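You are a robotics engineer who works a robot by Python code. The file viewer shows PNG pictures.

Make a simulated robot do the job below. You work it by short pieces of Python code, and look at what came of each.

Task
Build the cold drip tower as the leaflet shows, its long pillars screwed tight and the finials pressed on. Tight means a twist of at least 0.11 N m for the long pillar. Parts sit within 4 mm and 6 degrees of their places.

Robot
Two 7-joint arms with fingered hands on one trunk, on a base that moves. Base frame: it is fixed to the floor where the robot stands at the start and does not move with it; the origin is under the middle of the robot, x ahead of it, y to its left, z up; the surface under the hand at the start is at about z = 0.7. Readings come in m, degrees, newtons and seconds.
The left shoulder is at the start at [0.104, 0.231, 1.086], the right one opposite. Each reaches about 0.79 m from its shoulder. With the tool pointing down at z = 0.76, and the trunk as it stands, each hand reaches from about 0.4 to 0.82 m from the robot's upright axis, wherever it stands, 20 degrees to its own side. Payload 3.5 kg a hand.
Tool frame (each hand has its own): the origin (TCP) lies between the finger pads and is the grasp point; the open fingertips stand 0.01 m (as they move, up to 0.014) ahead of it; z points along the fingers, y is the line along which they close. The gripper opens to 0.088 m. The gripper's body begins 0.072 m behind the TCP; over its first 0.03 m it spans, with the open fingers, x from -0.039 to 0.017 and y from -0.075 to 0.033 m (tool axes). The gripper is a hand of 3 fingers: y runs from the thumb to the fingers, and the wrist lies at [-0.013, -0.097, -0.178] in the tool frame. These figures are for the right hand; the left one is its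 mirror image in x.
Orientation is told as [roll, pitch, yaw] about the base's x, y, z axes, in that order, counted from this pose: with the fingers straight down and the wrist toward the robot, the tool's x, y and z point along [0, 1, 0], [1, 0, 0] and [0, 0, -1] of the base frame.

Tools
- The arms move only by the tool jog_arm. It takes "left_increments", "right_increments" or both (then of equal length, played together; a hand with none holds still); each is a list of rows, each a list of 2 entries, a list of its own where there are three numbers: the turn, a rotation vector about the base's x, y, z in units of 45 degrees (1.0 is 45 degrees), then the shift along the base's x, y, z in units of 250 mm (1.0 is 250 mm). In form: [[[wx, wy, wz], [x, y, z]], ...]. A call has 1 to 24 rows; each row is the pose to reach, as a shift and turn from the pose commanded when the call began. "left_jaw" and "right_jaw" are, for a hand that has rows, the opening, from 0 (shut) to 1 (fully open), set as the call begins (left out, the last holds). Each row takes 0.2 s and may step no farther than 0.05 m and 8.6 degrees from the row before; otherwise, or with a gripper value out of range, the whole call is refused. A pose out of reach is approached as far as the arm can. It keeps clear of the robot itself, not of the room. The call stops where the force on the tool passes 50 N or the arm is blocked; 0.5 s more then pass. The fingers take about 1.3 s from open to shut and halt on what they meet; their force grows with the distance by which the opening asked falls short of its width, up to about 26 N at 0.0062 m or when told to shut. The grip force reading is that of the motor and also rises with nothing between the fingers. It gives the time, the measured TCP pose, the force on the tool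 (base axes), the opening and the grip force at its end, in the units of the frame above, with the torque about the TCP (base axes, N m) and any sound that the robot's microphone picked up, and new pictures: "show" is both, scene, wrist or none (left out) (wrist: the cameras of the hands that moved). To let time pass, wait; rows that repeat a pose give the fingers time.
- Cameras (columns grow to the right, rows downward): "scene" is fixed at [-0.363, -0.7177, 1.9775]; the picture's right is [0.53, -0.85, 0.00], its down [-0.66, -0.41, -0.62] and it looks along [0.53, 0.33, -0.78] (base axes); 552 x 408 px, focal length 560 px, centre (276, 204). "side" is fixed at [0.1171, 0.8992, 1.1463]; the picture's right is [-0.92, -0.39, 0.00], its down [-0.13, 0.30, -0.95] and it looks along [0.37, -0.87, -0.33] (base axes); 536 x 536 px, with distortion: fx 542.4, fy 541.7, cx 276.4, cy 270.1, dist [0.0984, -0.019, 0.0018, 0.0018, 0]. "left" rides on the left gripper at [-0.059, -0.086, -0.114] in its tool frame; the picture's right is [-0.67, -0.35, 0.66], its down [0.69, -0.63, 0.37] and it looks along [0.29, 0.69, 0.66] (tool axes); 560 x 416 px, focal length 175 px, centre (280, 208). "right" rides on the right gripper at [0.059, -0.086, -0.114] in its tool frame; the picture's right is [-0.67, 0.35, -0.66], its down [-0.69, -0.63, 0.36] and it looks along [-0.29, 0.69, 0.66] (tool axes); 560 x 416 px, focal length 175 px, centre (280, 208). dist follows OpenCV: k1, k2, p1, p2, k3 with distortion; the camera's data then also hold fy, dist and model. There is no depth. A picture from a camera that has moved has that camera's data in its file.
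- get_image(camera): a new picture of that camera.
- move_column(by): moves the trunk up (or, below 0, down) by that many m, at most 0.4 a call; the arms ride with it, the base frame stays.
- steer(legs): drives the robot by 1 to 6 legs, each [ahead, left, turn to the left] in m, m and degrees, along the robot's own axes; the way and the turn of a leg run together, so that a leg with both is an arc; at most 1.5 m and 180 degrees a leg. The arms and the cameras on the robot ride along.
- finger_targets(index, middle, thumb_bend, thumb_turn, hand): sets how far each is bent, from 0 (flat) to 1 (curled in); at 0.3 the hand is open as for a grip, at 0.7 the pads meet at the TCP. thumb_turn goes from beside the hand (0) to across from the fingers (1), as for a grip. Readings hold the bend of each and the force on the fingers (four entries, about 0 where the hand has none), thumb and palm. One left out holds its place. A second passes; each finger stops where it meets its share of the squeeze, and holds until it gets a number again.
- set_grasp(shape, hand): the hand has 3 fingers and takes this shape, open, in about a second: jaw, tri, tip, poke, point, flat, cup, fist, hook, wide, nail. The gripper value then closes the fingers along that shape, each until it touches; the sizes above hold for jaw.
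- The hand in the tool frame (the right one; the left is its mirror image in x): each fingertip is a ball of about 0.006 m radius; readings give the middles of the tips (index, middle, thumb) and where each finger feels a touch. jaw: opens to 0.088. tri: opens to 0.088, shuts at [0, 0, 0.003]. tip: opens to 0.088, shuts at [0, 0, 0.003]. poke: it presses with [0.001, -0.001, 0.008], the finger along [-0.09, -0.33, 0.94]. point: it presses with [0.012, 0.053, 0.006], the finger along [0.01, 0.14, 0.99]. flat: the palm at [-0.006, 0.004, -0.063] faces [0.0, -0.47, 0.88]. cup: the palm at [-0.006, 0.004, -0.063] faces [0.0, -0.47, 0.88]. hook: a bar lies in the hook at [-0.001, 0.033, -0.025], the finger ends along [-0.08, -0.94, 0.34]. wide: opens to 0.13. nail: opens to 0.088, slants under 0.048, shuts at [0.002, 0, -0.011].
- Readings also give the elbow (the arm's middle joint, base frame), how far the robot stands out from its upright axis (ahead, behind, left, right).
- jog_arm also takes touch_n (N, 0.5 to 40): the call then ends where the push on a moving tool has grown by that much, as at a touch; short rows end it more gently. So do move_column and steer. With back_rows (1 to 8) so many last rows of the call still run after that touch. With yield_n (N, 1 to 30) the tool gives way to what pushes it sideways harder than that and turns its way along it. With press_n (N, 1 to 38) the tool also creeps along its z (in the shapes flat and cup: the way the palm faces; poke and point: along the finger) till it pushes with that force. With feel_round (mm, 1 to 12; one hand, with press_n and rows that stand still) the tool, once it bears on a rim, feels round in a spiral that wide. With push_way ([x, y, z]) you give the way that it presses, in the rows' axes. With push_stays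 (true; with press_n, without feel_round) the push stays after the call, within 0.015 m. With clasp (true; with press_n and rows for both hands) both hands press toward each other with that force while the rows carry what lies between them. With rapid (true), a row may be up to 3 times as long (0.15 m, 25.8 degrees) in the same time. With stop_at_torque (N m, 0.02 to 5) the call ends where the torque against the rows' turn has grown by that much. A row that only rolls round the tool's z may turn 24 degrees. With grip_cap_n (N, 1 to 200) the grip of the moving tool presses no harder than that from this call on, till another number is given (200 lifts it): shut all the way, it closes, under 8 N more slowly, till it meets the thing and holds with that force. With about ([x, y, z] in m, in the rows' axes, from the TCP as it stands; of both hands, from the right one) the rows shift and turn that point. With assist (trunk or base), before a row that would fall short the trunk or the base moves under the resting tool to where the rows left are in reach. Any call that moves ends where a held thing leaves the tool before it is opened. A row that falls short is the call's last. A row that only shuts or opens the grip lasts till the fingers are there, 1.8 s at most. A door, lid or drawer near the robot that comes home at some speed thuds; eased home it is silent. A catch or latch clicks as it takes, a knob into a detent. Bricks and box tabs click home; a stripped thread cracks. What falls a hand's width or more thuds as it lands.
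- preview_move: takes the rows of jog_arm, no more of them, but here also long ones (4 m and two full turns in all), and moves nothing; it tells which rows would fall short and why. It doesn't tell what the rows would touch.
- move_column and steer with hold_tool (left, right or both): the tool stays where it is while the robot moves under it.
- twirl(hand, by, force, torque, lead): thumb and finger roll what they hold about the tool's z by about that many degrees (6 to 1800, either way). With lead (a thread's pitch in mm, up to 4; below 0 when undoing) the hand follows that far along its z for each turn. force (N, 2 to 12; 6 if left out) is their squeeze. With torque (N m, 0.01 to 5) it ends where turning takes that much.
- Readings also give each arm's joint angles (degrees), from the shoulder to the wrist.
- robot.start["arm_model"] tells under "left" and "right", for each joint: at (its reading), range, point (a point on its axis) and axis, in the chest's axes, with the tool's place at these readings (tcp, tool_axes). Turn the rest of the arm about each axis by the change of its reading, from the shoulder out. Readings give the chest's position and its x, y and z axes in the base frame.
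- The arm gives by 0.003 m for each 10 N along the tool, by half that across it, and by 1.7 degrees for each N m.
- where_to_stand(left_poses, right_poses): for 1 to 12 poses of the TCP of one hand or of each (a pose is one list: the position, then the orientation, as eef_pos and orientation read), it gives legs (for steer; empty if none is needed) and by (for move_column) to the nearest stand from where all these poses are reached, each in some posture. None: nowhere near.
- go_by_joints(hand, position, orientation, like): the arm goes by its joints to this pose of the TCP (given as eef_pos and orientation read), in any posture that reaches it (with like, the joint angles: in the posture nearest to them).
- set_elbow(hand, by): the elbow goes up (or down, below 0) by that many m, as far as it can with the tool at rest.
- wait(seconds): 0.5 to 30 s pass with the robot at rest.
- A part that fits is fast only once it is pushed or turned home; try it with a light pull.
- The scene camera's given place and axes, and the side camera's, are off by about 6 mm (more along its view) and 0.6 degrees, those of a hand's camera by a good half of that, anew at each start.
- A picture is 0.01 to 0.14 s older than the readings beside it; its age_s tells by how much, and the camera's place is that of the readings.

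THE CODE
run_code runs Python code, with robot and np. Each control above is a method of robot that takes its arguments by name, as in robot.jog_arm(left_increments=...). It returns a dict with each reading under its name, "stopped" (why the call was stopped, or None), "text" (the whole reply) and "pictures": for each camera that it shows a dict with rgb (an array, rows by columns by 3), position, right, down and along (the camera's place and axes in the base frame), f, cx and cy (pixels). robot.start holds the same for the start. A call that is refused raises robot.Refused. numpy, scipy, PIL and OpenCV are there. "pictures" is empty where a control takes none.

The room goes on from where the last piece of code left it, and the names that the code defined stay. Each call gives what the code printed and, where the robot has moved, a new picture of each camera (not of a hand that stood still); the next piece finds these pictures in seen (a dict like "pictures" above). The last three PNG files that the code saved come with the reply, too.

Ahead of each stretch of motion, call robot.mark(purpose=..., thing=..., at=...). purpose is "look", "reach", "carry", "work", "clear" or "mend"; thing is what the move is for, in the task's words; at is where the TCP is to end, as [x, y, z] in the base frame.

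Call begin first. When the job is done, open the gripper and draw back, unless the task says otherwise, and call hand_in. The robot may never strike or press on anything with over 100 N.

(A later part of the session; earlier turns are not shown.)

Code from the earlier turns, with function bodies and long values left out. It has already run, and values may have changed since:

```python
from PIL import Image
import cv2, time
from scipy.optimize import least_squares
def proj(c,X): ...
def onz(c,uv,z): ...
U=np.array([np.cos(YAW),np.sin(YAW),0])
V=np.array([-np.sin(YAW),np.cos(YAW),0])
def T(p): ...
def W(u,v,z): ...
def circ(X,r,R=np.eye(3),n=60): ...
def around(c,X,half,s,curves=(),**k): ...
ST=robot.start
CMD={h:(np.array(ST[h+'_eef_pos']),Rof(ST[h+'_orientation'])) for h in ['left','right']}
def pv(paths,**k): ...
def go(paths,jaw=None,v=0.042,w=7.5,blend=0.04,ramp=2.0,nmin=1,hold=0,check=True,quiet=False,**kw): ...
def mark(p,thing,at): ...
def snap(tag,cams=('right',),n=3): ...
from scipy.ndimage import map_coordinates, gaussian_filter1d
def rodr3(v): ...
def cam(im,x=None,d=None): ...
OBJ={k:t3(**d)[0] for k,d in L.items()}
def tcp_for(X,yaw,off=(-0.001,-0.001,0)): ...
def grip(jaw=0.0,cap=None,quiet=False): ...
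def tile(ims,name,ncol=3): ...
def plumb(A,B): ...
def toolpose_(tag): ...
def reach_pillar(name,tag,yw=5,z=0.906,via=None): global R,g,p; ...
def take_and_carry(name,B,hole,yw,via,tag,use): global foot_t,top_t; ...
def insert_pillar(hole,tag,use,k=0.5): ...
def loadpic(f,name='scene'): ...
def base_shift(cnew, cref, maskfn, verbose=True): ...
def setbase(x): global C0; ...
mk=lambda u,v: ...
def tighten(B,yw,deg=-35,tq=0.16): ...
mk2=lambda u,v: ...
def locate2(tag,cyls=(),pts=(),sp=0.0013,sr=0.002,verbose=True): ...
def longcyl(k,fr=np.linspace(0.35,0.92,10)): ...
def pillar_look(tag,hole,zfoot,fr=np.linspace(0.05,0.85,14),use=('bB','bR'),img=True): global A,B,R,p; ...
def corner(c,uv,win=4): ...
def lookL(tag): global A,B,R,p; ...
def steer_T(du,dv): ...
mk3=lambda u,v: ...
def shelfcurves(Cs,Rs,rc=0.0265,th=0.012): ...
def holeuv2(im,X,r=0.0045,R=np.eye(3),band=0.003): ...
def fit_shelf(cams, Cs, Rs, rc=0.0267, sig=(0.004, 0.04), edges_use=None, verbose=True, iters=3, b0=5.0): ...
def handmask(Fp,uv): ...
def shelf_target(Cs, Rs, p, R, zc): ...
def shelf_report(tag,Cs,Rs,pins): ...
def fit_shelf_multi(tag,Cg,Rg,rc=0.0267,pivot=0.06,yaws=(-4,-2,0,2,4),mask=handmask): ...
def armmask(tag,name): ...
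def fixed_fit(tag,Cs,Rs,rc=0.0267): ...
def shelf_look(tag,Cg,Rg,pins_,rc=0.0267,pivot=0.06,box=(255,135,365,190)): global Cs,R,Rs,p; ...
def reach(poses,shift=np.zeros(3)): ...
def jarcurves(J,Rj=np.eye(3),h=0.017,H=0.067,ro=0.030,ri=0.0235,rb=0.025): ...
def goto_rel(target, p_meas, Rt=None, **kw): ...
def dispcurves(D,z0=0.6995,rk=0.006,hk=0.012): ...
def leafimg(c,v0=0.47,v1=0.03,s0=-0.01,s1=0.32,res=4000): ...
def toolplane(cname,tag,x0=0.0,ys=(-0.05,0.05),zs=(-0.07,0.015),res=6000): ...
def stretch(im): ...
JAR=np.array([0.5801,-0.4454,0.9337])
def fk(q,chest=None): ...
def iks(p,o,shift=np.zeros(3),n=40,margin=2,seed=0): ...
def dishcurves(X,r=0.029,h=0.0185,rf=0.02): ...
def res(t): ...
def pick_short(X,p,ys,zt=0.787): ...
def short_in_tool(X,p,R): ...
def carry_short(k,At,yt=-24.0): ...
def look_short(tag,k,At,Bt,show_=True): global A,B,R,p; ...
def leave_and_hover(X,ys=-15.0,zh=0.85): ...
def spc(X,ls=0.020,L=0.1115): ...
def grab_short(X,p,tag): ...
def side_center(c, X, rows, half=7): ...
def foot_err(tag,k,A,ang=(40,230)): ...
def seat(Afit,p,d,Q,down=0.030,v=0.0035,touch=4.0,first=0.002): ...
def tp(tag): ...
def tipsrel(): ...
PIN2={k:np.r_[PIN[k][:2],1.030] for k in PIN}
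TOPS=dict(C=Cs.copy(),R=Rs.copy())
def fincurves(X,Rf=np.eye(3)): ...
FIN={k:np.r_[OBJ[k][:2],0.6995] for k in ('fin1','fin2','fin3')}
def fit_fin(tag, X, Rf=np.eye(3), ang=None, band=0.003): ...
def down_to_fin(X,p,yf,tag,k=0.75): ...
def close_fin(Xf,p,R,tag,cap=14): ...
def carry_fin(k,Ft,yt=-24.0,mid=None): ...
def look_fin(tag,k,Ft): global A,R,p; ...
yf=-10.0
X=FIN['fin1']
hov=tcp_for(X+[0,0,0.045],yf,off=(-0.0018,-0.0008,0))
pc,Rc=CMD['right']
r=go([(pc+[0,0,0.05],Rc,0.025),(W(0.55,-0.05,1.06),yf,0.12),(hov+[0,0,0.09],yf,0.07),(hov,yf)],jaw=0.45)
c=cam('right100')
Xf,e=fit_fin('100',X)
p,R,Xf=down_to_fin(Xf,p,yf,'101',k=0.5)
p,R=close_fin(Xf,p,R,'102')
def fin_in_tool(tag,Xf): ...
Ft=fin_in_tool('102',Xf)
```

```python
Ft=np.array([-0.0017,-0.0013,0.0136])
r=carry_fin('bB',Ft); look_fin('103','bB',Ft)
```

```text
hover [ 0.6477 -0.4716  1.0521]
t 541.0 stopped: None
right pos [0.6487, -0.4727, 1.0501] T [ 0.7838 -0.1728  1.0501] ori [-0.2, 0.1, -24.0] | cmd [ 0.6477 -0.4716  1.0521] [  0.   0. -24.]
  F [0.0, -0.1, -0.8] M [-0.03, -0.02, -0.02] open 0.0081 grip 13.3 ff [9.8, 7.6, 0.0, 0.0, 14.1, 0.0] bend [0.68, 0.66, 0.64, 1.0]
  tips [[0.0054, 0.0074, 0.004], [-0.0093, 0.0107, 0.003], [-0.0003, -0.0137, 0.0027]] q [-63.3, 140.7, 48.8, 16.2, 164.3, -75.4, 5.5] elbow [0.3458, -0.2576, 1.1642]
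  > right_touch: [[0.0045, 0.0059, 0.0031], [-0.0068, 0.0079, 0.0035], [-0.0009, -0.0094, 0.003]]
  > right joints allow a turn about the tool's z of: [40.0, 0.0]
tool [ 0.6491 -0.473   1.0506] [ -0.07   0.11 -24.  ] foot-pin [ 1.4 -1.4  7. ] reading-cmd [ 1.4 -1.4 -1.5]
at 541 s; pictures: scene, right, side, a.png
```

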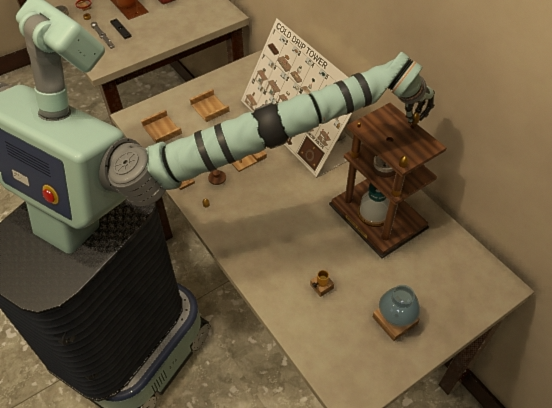

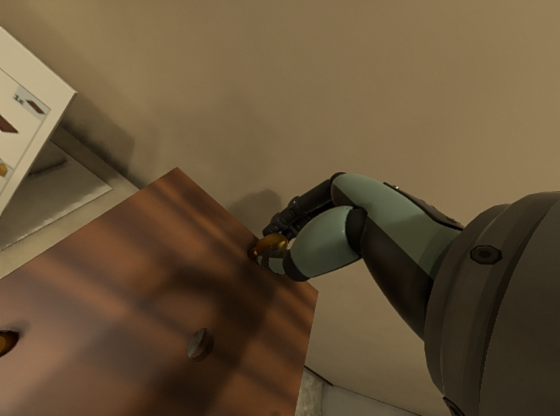

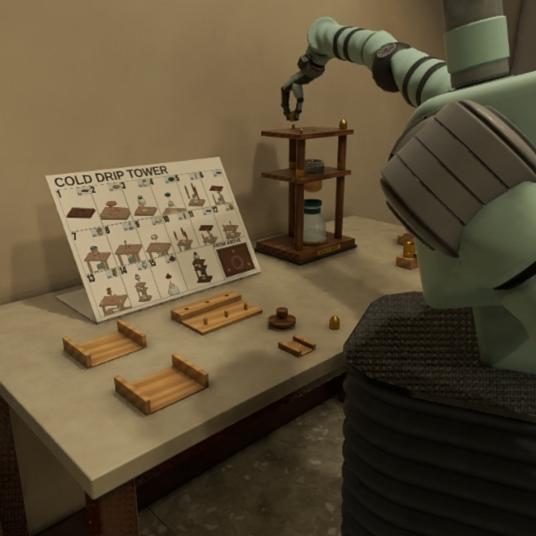

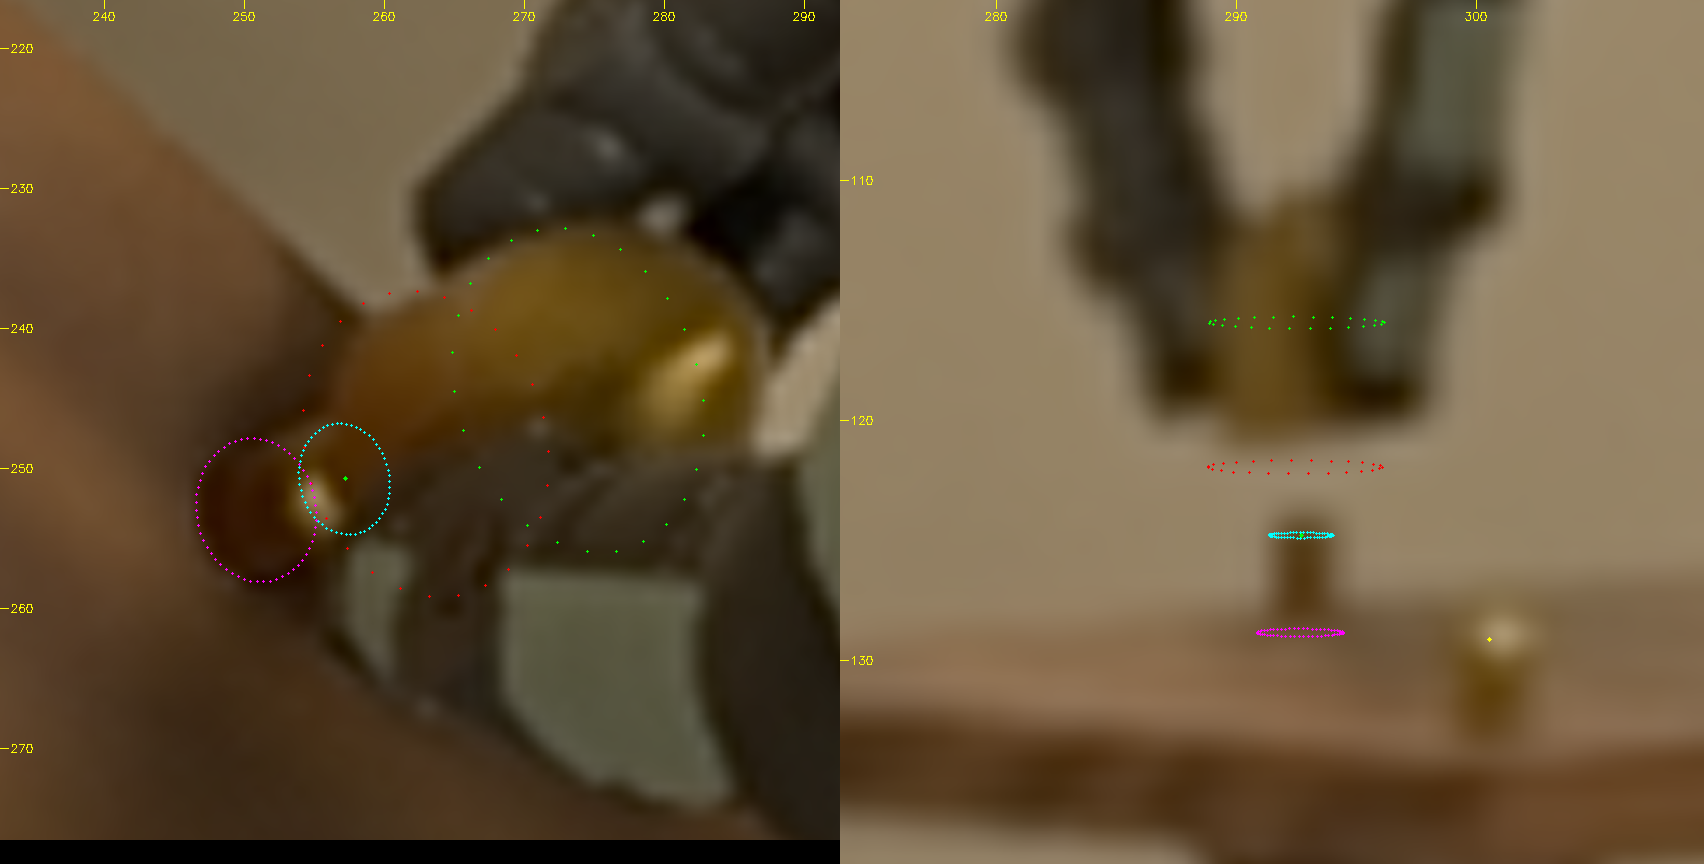

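```python
def silhouette(c,F,Rf,pr,n=90):
    hs=np.linspace(0,pr[-1][0],26); rs=np.interp(hs,[a for a,b in pr],[b for a,b in pr])
    P_=np.vstack([circ(F+h*Rf[:,2],r_,Rf,n) for h,r_ in zip(hs,rs)]); return proj(c,P_)
def support(uv,cen,angs):
    D_=np.c_[np.cos(angs),np.sin(angs)]
    from scipy.spatial import ConvexHull
    H=ConvexHull(uv); eq=H.equations
    t=-(eq[:,:2]@cen+eq[:,2])[None]/np.maximum(D_@eq[:,:2].T,1e-9); return t.min(1)
def outline(c,cen,angs,r0,band=3.5):
    out=[]; im=c['rgb'].astype(np.float32)
    for a_,r_ in zip(angs,r0):
        ss=np.linspace(r_-band,r_+band,57); q=cen+np.outer(ss,[np.cos(a_),np.sin(a_)])
        s=np.stack([map_coordinates(im[...,k],[q[:,1],q[:,0]],order=1) for k in range(3)],-1)
        gold=(s[:,0]+0.6*s[:,1]-1.6*s[:,2])      # brass against grey fingers or shadow
        g=-gaussian_filter1d(gold,3,order=1,mode='nearest'); out.append(ss[np.argmax(g[3:-3])+3])
    return np.array(out)
prof=[(0,0.0093),(0.0145,0.0096),(0.017,0.0096),(0.0205,0.0075),(0.0255,0.002)]
def fit_finpose(tag,F0,R0,arng=(170,385),show_=None):
    c=cam('right'+tag); cen=proj(c,F0+0.012*R0[:,2])[0]; angs=np.radians(np.arange(*arng,5.0)); x=np.zeros(5)
    def pose(x): Rf=rodr3([x[3],x[4],0])@R0; G=F0+0.011*R0[:,2]+x[:3]; return G-0.011*Rf[:,2],Rf
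    for it,band in enumerate((3.5,2.5)):
        r0=support(silhouette(c,*pose(x),prof),cen,angs); ob=outline(c,cen,angs,r0,band)
        o=least_squares(lambda x:np.r_[(support(silhouette(c,*pose(x),prof),cen,angs)-ob)/0.4,x[:2]/0.0008,x[2]/0.002,x[3:]/0.12],x,loss='cauchy',x_scale=[1e-3]*3+[0.02]*2,diff_step=None); x=o.x
    F,Rf=pose(x); p,R=toolpose_(tag)
    print(tag,'foot in tool',(R.T@(F-p)*1e3).round(1),'top leans (deg toward u,v)',np.degrees([Rf[:,2]@U,Rf[:,2]@V]).round(1),'med',np.median(np.abs(o.fun)).round(2))
    im=around(c,F+0.012*Rf[:,2],22,18,[circ(F+h*Rf[:,2],r_,Rf,28) for h,r_ in prof])
    u0,v0=[int(t_)-22 for t_ in proj(c,F+0.012*Rf[:,2])[0]]
    for q in cen+ob[:,None]*np.c_[np.cos(angs),np.sin(angs)]: cv2.circle(im,(int((q[0]-u0+0.5)*18),int((q[1]-v0+0.5)*18)),3,(255,255,255),1)
    return F,Rf,im
ims=[]
for tag,F0 in (('101',np.array([0.5404,-0.1012,0.6995])),('96',None),('97',None),('103',None)):
    p_,R_=toolpose_(tag)
    F,Rf,im=fit_finpose(tag,F0 if F0 is not None else p_+R_@np.array([-0.002,-0.001,0.013]),np.eye(3),arng=(0,360) if tag=='101' else (175,375)); ims.append(im)
Image.fromarray(np.vstack([np.hstack(ims[:2]),np.hstack(ims[2:])])).save('a.png')
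pc,Rc=CMD['right']; pv({'right':[(pc-[0,0,0.02],Rc)]},v=0.0025)
```

```text
101 foot in tool [-2.  -1.9 11.3] top leans (deg toward u,v) [0.  4.8] med 0.57
96 foot in tool [-1.8 -1.7 13.4] top leans (deg toward u,v) [ 2.2 -1.7] med 0.53
97 foot in tool [-3.4  1.  11.9] top leans (deg toward u,v) [-10.1   3.8] med 0.72
103 foot in tool [-3.2 -3.  13.3] top leans (deg toward u,v) [10.3  1. ] med 1.12
11 rows: every row is in reach
right fingertips at the last pose, as now bent (base frame): [[0.657, -0.47, 1.027], [0.653, -0.485, 1.028], [0.634, -0.468, 1.028]]
at 541 s; pictures: scene, side, a.png
```

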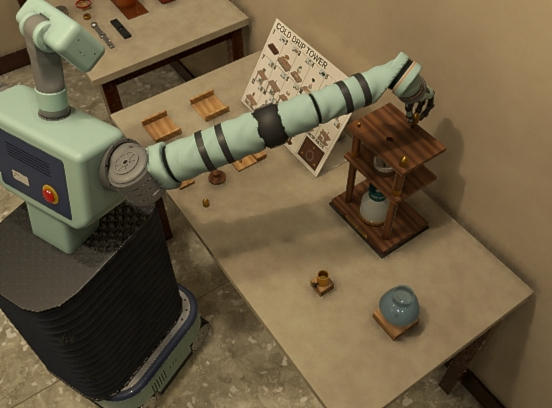

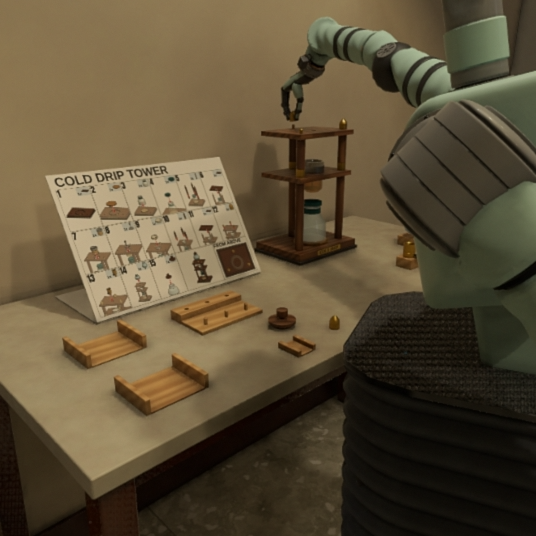

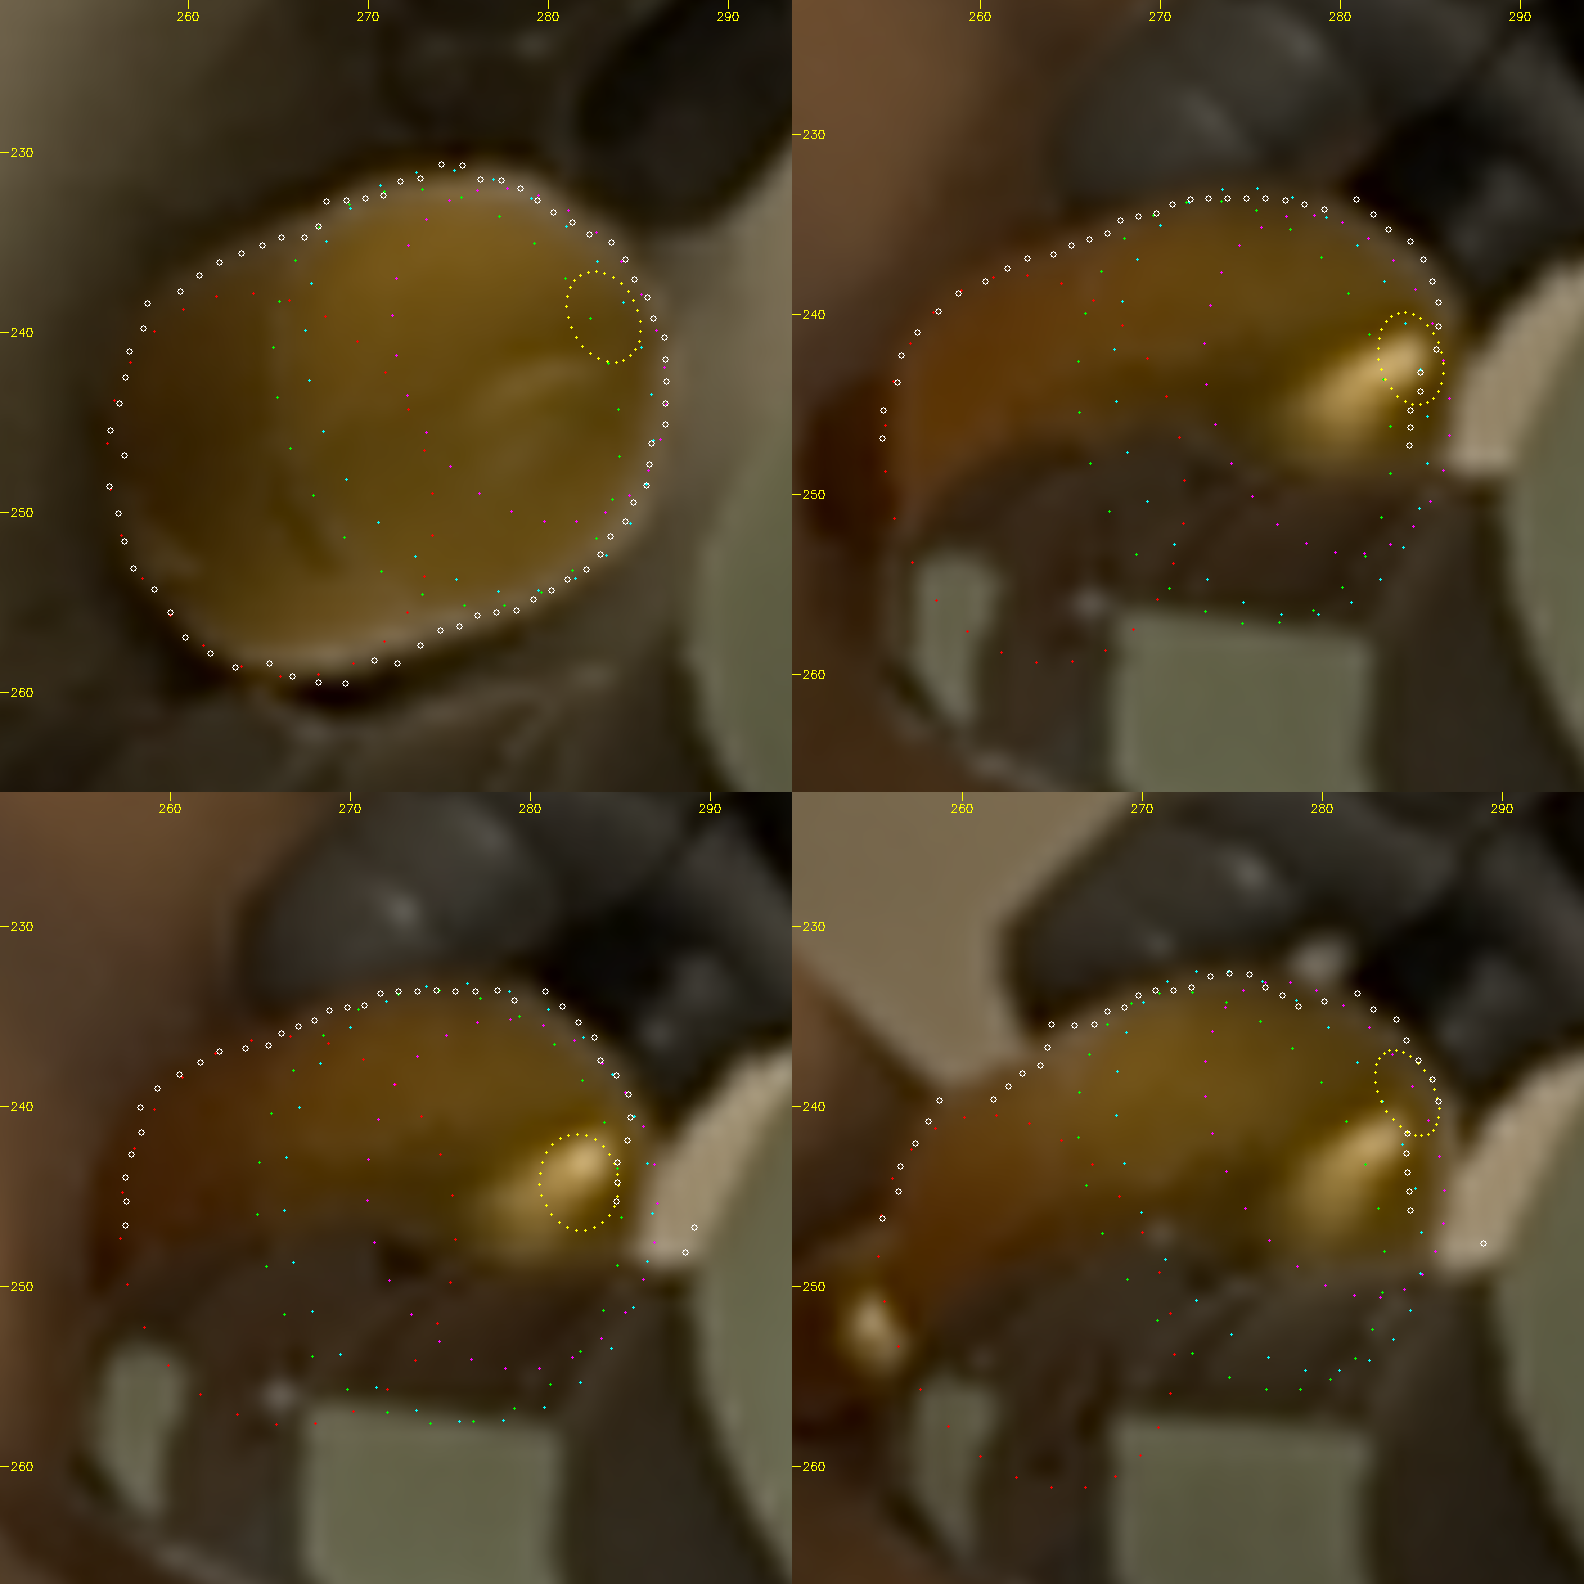

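```python
Ft=np.array([-0.0025,-0.0023,0.013])
pc,Rc=CMD['right']; A=p+R@Ft
Q=rodr3(V*np.radians(-5.0))@rodr3(U*np.radians(1.5))
dd=(A+Q@(p-A))-p+np.array([0.0007,0.0004,-0.003])
r=go([(pc+dd,Q@Rc)],v=0.002,w=1.6)
look_fin('104','bB',Ft)
```

```text
t 543.0 stopped: None
right pos [0.6469, -0.4721, 1.0465] T [ 0.782  -0.1729  1.0465] ori [1.4, -4.6, -23.7] | cmd [ 0.6472 -0.4711  1.0493] [  1.5  -5.  -24. ]
  F [0.1, 0.4, -1.0] M [0.03, -0.02, -0.01] open 0.0085 grip 10.3 ff [11.9, 7.4, 0.1, 0.0, 13.2, 0.1] bend [0.67, 0.67, 0.64, 1.0]
  tips [[0.0055, 0.0093, 0.0036], [-0.0093, 0.0107, 0.003], [0.0004, -0.0144, 0.0028]] q [-55.0, 129.8, 51.7, 38.8, 145.5, -61.2, 10.6] elbow [0.2991, -0.2892, 1.1832]
  > right_touch: [[0.0029, 0.0069, 0.0043], [-0.0062, 0.0071, 0.0031], [-0.0002, -0.0103, 0.0028]]
  > right joints allow a turn about the tool's z of: [60.0, -10.0]
tool [ 0.647  -0.4719  1.0463] [  1.44  -4.54 -23.7 ] foot-pin [-0.8 -0.7  3.1] reading-cmd [-0.2 -0.8 -3. ]
at 543 s; pictures: scene, right, side, a.png
```

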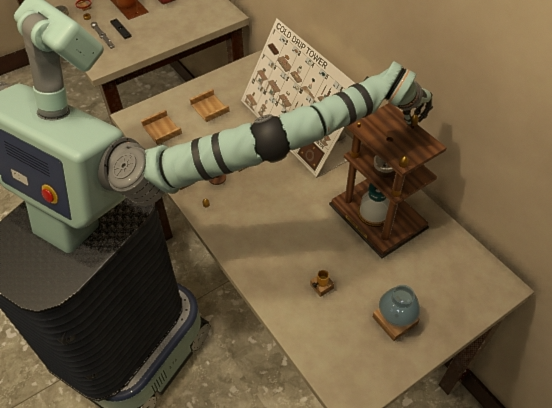

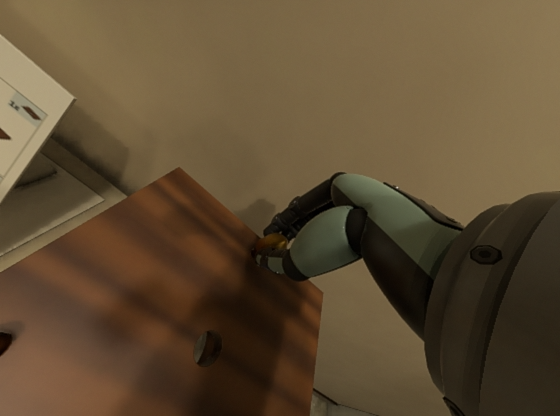

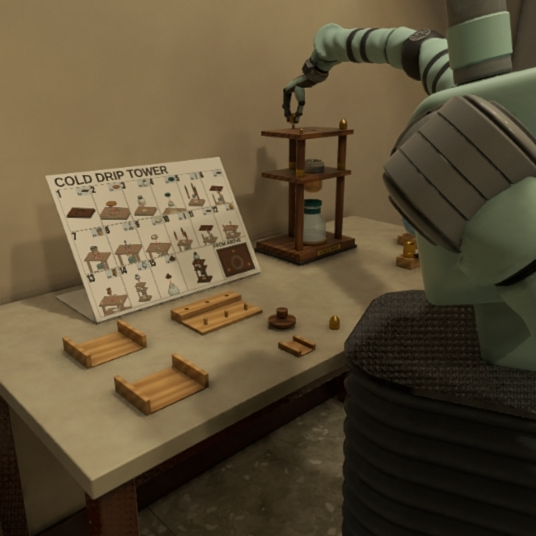

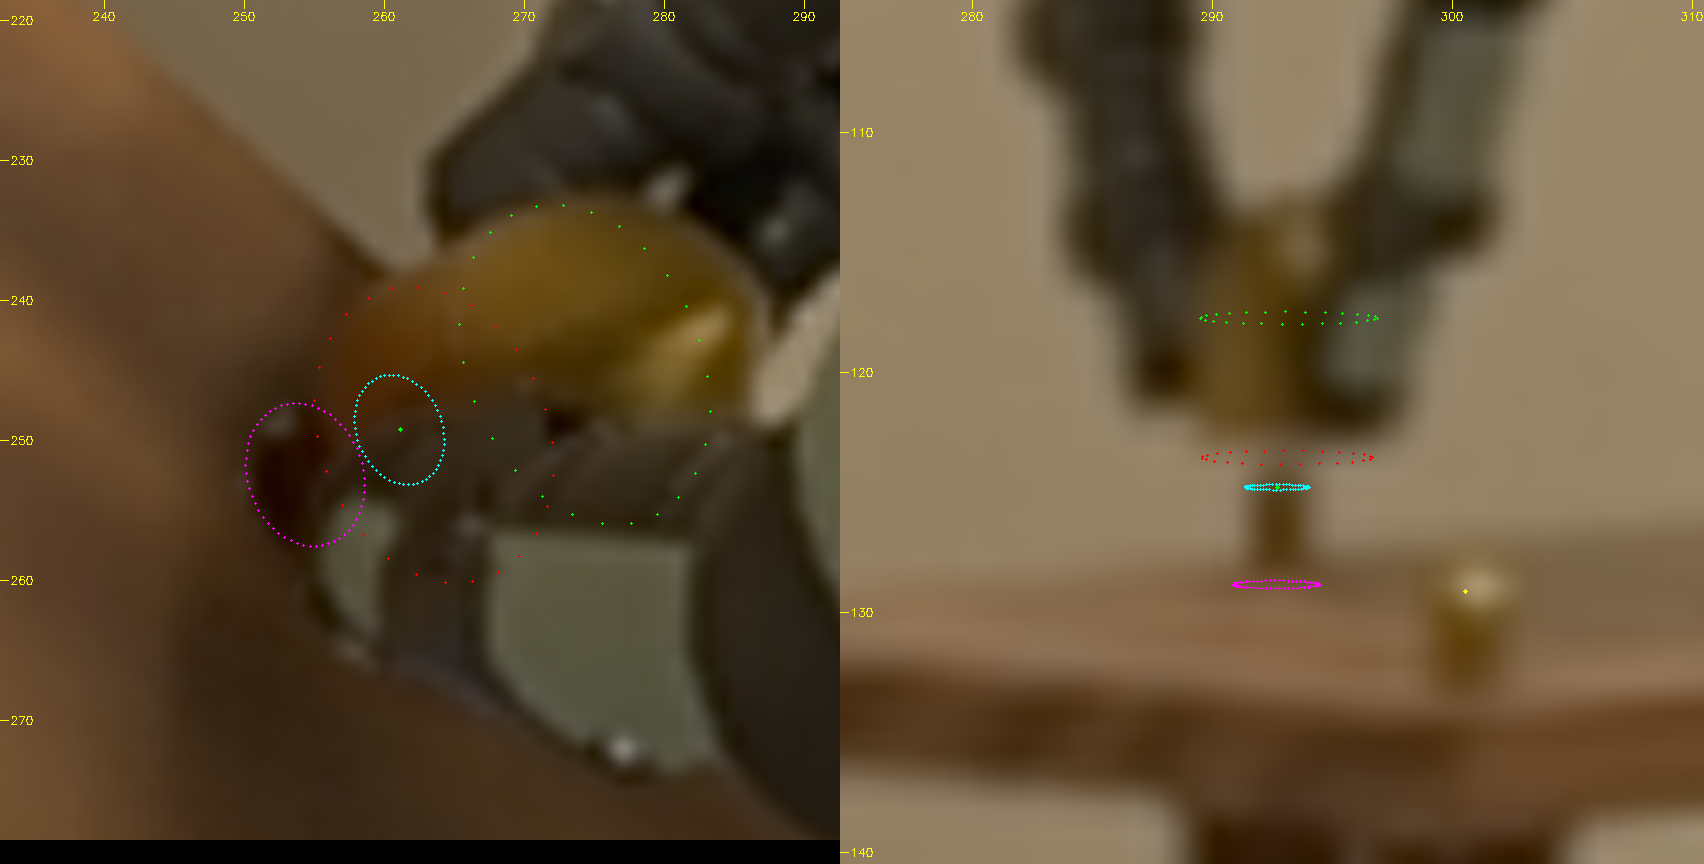

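```python
pc,Rc=CMD['right']; d=np.array([0.0004,0.0004,0])
mark('work','finial',pc+d-[0,0,0.014])
r=go([(pc+d-[0,0,0.0005],Rc,0.0005),(pc+d-[0,0,0.020],Rc)],v=0.0025,touch_n=7.0)
look_fin('105','bB',Ft)
```

```text
t 545.8 stopped: stopped in row 11 (right hand): the force on the tool changed by as much as was asked; the commanded pose now lies on the row's line, as far along as the tool got
right pos [0.647, -0.47, 1.0326] T [ 0.7812 -0.171   1.0326] ori [1.4, -4.6, -23.7] | cmd [ 0.647  -0.47    1.0326] [  1.4  -4.6 -23.7]
  F [-1.1, 0.9, 2.3] M [0.03, 0.06, -0.04] open 0.0082 grip 14.2 ff [8.8, 7.0, 0.0, 0.0, 14.1, 0.0] bend [0.67, 0.66, 0.64, 1.0]
  tips [[0.0063, 0.0077, 0.0042], [-0.0098, 0.011, 0.0035], [-0.0015, -0.013, 0.0033]] q [-55.6, 128.9, 51.0, 41.5, 144.5, -58.2, 10.7] elbow [0.2956, -0.2854, 1.1842]
  > right_touch: [[0.0039, 0.006, 0.003], [-0.007, 0.0085, 0.0031], [-0.0013, -0.0089, 0.0028]]
  > right joints allow a turn about the tool's z of: [60.0, -10.0]
  > heard: snap
  > stopped in row 11 (right hand): the force on the tool changed by as much as was asked; the commanded pose now lies on the row's line, as far along as the tool got
tool [ 0.6473 -0.4702  1.0327] [  1.45  -4.55 -23.69] foot-pin [ -0.6   0.9 -10.5] reading-cmd [ 0.3 -0.2  0.1]
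at 546 s; pictures: scene, right, side, a.png
```

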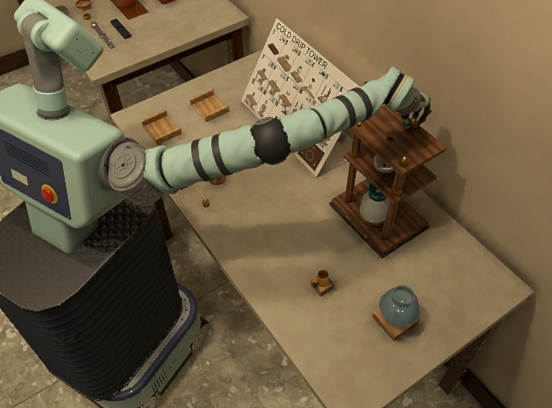

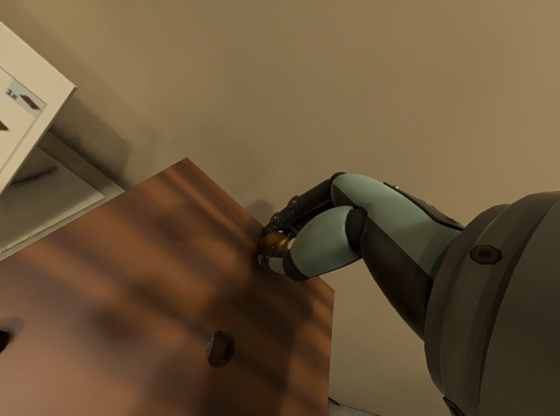

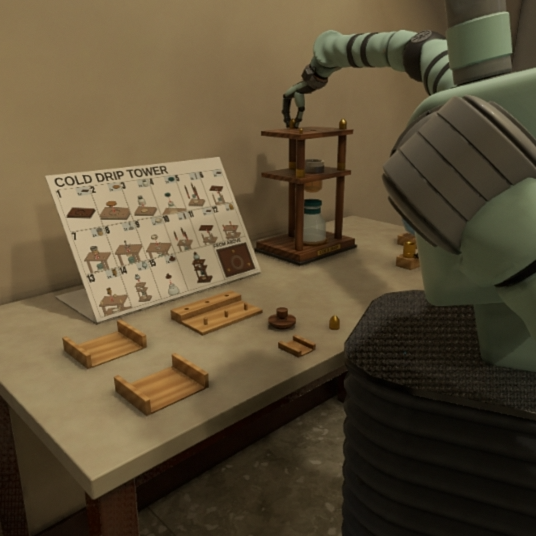

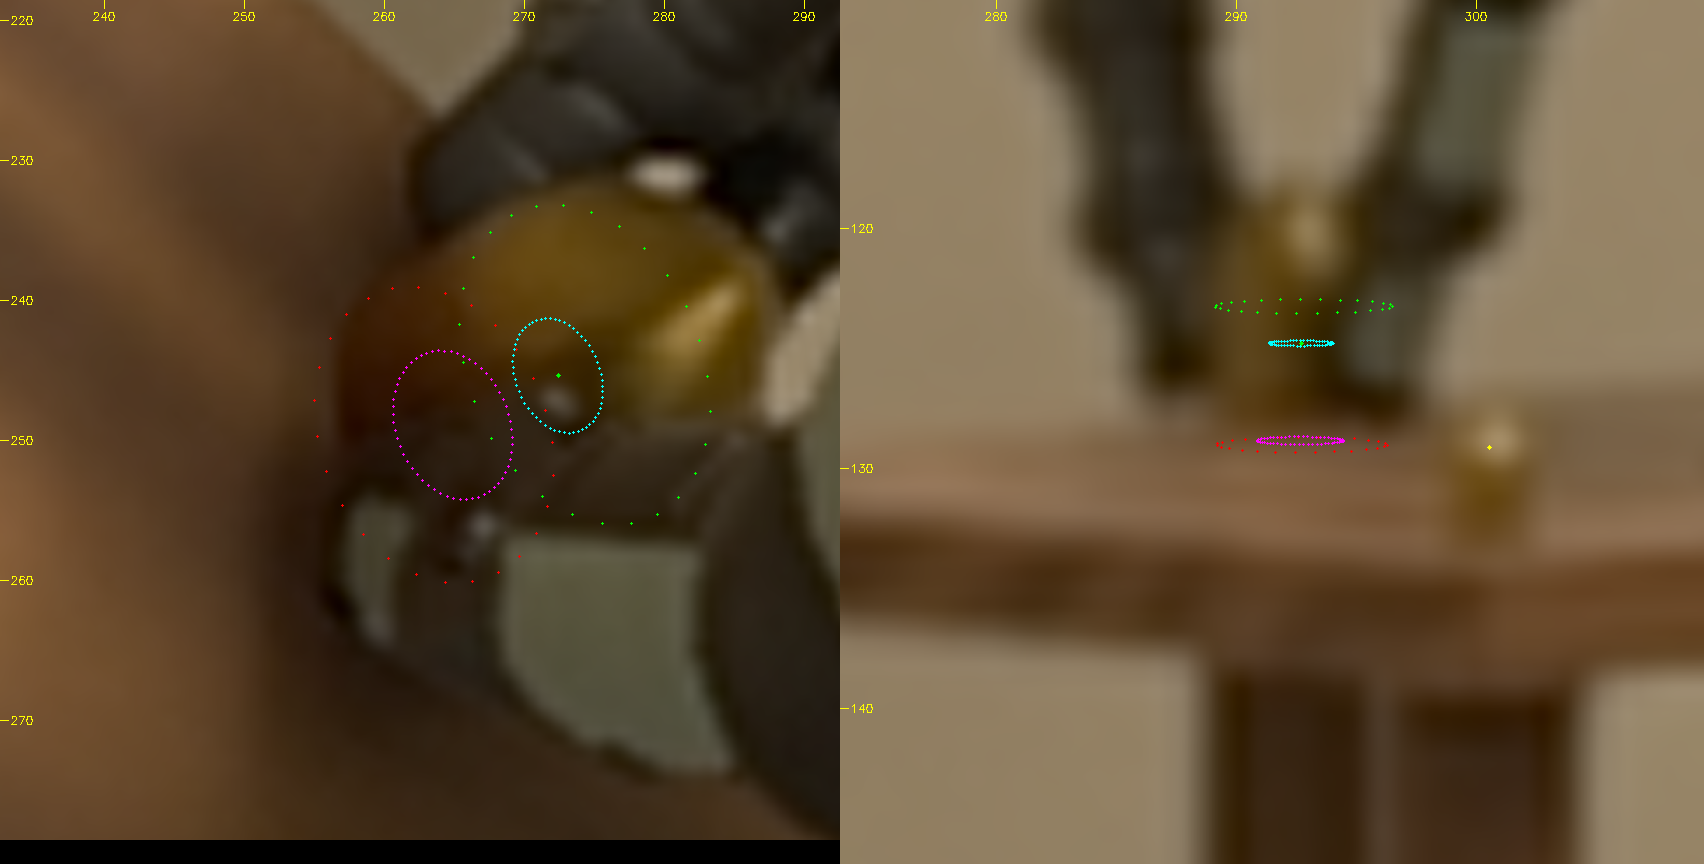

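```python
cur=T(np.r_[ST['robot x, y, heading'][:2],0]); print(cur)
pc,Rc=CMD['right']; X=FIN['fin2']
print('cradle',T(onz(cam('scene105'),(183,181),0.71)))
for st in (cur[1],0.12,0.06):
    sh=(st-cur[1])*V; print('stand',round(st,3))
    for ys_ in (40,55,70,85,100):
        t=reach([(pc+sh+[0,0,0.05],-24),(W(0.52,-0.1,1.05)+sh*0.5,ys_/2),(np.r_[X[:2],0.85],ys_),(np.r_[X[:2],0.712],ys_),(np.r_[X[:2],0.85],ys_),(W(0.54,-0.03,1.09),10),(np.r_[PIN2['bL'][:2],1.09],-20),(np.r_[PIN2['bL'][:2],1.03],-20)],sh)
        print('  fin2',ys_,res(t))
    X2=OBJ['woodlid_top']
    for ys_ in (0,30,60):
        t=reach([(pc+sh+[0,0,0.05],-24),(W(0.52,-0.1,1.05)+sh*0.5,ys_/2),(np.r_[X2[:2],0.85],ys_),(np.r_[X2[:2],0.72],ys_),(np.r_[X2[:2],0.9],ys_),(W(0.54,-0.03,1.24),0),(np.r_[JAR[:2],1.25],-24),(np.r_[JAR[:2],1.18],-24)],sh)
        print('  lid',ys_,res(t))
```

```text
[0.0001 0.21   0.    ]
cradle [0.3356 0.2532 0.71  ]
stand 0.21
  fin2 40  row 1, 3, 4, 5, 6 (row 1: joint 1 at its end (1 is at the shoulder) short by 0.008 m 
  fin2 55  row 1, 3, 4, 5, 6 (row 1: joint 1 at its end (1 is at the shoulder) short by 0.008 m 
  fin2 70  row 1, 3, 4, 5, 6 (row 1: joint 1 at its end (1 is at the shoulder) short by 0.008 m 
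  fin2 85  row 1, 4, 6 (row 1: joint 1 at its end (1 is at the shoulder) short by 0.008 m 
  fin2 100  row 1 (row 1: joint 1 at its end (1 is at the shoulder) short by 0.008 m 
  lid 0  row 1, 3, 4, 5, 7 (row 1: joint 1 at its end (1 is at the shoulder) short by 0.008 m 
  lid 30  row 1, 4, 7 (row 1: joint 1 at its end (1 is at the shoulder) short by 0.008 m 
  lid 60  row 1, 4, 5, 7 (row 1: joint 1 at its end (1 is at the shoulder) short by 0.008 m 
stand 0.12
  fin2 40  row 1, 3, 4, 5, 6 (row 1: joint 1 at its end (1 is at the shoulder) short by 0.008 m 
  fin2 55  row 1, 3, 4, 5, 6 (row 1: joint 1 at its end (1 is at the shoulder) short by 0.008 m 
  fin2 70  row 1, 4, 5 (row 1: joint 1 at its end (1 is at the shoulder) short by 0.008 m 
  fin2 85  row 1, 4, 5 (row 1: joint 1 at its end (1 is at the shoulder) short by 0.008 m 
  fin2 100  row 1, 4, 5 (row 1: joint 1 at its end (1 is at the shoulder) short by 0.008 m 
  lid 0  row 1, 3, 4, 5, 6 (row 1: joint 1 at its end (1 is at the shoulder) short by 0.008 m 
  lid 30  row 1, 3, 4, 5 (row 1: joint 1 at its end (1 is at the shoulder) short by 0.008 m 
  lid 60  row 1, 4, 5 (row 1: joint 1 at its end (1 is at the shoulder) short by 0.008 m 
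stand 0.06
  fin2 40  row 1, 3, 4, 5 (row 1: joint 1 at its end (1 is at the shoulder) short by 0.008 m 
  fin2 55  row 1, 3, 4, 5 (row 1: joint 1 at its end (1 is at the shoulder) short by 0.008 m 
  fin2 70  row 1, 3, 4, 5 (row 1: joint 1 at its end (1 is at the shoulder) short by 0.008 m 
  fin2 85  row 1, 3, 4, 5 (row 1: joint 1 at its end (1 is at the shoulder) short by 0.008 m 
  fin2 100  row 1, 3, 4, 5 (row 1: joint 1 at its end (1 is at the shoulder) short by 0.008 m 
  lid 0  row 1, 3, 4, 5, 6 (row 1: joint 1 at its end (1 is at the shoulder) short by 0.008 m 
  lid 30  row 1, 3, 4, 5, 6 (row 1: joint 1 at its end (1 is at the shoulder) short by 0.008 m 
  lid 60  row 1, 3, 4, 5, 6 (row 1: joint 1 at its end (1 is at the shoulder) short by 0.008 m
at 546 s; pictures: scene, side
```

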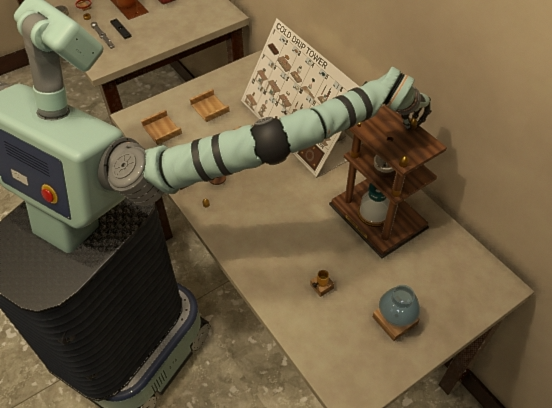

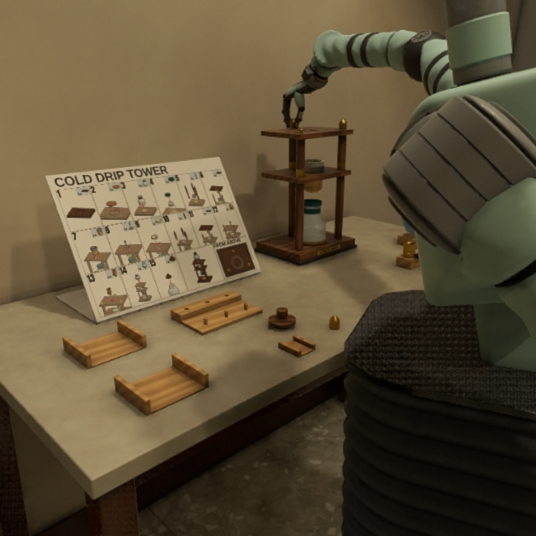

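```python
for ys_ in (60,80,100):
    o=iks(np.r_[X[:2],0.713],ys_,n=14); print(ys_); print(o.round(2) if len(o) else None)
t=reach([(pc+[0,0,0.035]-0.005*U,Rc),(pc+[0,0,0.05]-0.1*U,Rc),(W(0.52,-0.1,1.05),50),(np.r_[X[:2],0.85],100),(np.r_[X[:2],0.712],100)]); print(t)
```

```text
60
[[  -4.65   -9.13   14.8   139.36   87.13 -138.1   -11.45    0.09   -0.01    0.77]
 [  -2.54   57.75  -18.86  139.49   69.66  -66.43    4.23    0.14   -0.3     0.9 ]
 [   7.26   72.41  -33.51  140.1    60.45  -50.97   13.93    0.18   -0.33    0.96]
 [  32.61   84.54  -64.81  141.22   41.52  -36.76   33.63    0.25   -0.34    1.02]
 [  38.41   85.55  -71.65  141.37   37.4   -35.13   37.9     0.26   -0.34    1.03]
 [  44.5    86.23  -78.79  141.47   33.03  -33.73   42.45    0.27   -0.33    1.04]
 [  54.86   86.62  -90.92  141.54   25.3   -31.9    50.65    0.28   -0.33    1.05]
 [  55.57   86.62  -91.75  141.53   24.75  -31.8    51.24    0.29   -0.33    1.05]
 [  67.35   85.87 -105.54  141.41   15.11  -30.55   61.88    0.3    -0.32    1.07]]
80
[[  -0.47    4.91   10.23  133.99  105.85 -144.59   -8.96    0.12   -0.08    0.77]
 [   2.2    54.99  -16.67  134.22   90.07  -77.57  -17.51    0.16   -0.29    0.88]
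 [  16.93   75.58  -39.39  135.07   83.56  -50.12  -15.98    0.22   -0.33    0.97]
 [  41.69   84.8   -69.97  136.04   74.32  -32.53  -10.48    0.27   -0.33    1.03]
 [  43.01   85.01  -71.54  136.07   73.76  -31.86  -10.09    0.27   -0.33    1.03]
 [  62.4    86.04  -94.48  136.24   63.62  -23.05   -2.25    0.3    -0.32    1.06]]
100
[[ 24.94  73.58 -42.95 129.86 102.96 -61.28 -38.09   0.24  -0.32   0.97]]
every row is in reach
right fingertips at the last pose, as now bent (base frame): [[0.371, -0.002, 0.707], [0.386, 0.003, 0.708], [0.382, -0.022, 0.707]]
at 546 s; pictures: scene, side
```

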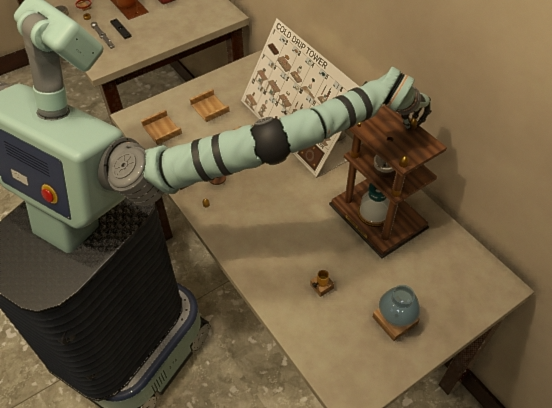

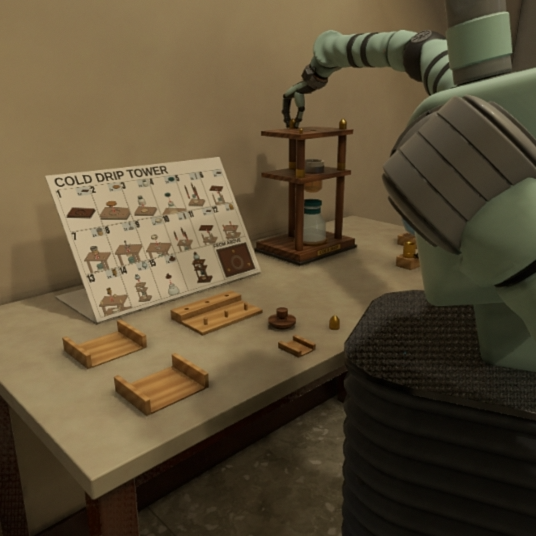

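```python
pc,Rc=CMD['right']; X=FIN['fin2']; yf=100.0
hov=tcp_for(X+[0,0,0.045],yf,off=(-0.0018,-0.0008,0))
w1=[(pc+[0,0,0.04]-0.003*U,Rc,0.015),(pc+[0,0,0.055]-0.06*U,Rc)]
w2=[(W(0.54,-0.12,1.07),25,0.1),(hov+[0,0,0.12],90,0.08),(hov,yf)]
print(res(reach([(a[0],a[1]) for a in w1+w2]+[(hov-[0,0,0.033],yf)])))
mark('clear','finial',w1[-1][0])
r=grip(0.42,quiet=True); print(r['right_opening'],r['right_finger forces'],r['right_wrist_force'])
r=go(w1,v=0.03,ramp=1.0,quiet=True)
mark('reach','finial',hov-[0,0,0.032])
r=go(w2,jaw=0.45,w=8.0)
snap('106',('right','side','scene'),3); c=cam('right106'); p,R=toolpose_('106'); print(p)
prof=[(0.0,0.0095),(0.015,0.0095),(0.0245,0.002)]
Xf,e=fit_fin('106',X); print(Xf-X,e)
tile([around(c,X+[0,0,0.012],25,16,fincurves(Xf)),around(cam('scene106'),TOPS['C'],55,8,fincurves(np.r_[PIN2['bR'][:2],1.0205])+fincurves(np.r_[PIN2['bB'][:2],1.0205])+[PIN2[k][None] for k in PIN2])],'a.png')
```

```text
row 6 (row 6: joint 1, 5 at its end (1 is at the shoulder) short by 0.022 m 
0.0422 [0.0, 0.0, 0.0, 0.0, 3.7, 0.1] [0.7, -0.3, 3.5]
t 553.9 stopped: None
right pos [0.3764, -0.0079, 0.7429] T [0.348  0.1438 0.7429] ori [-0.1, -0.3, 99.9] | cmd [ 0.3767 -0.0073  0.7445] [  0.   0. 100.]
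  F [-0.9, 0.3, -0.4] M [-0.02, -0.03, -0.03] open 0.0396 grip 0.0 ff [0.1, 0.0, 0.1, 0.1, 0.0, 0.1] bend [0.52, 0.52, 0.51, 1.0]
  tips [[0.0048, 0.0256, 0.0029], [-0.0091, 0.0257, 0.0032], [0.0007, -0.0254, 0.0031]] q [13.3, 64.0, -21.8, 134.1, 107.9, -81.9, -29.0] elbow [0.2103, -0.3129, 0.9211]
  > right joints allow a turn about the tool's z of: [30.0, -190.0]
[ 0.3764 -0.0076  0.7428]
[-0.     -0.0005  0.    ] 0.00013246283873176706
at 554 s; pictures: scene, right, side, a.png
```

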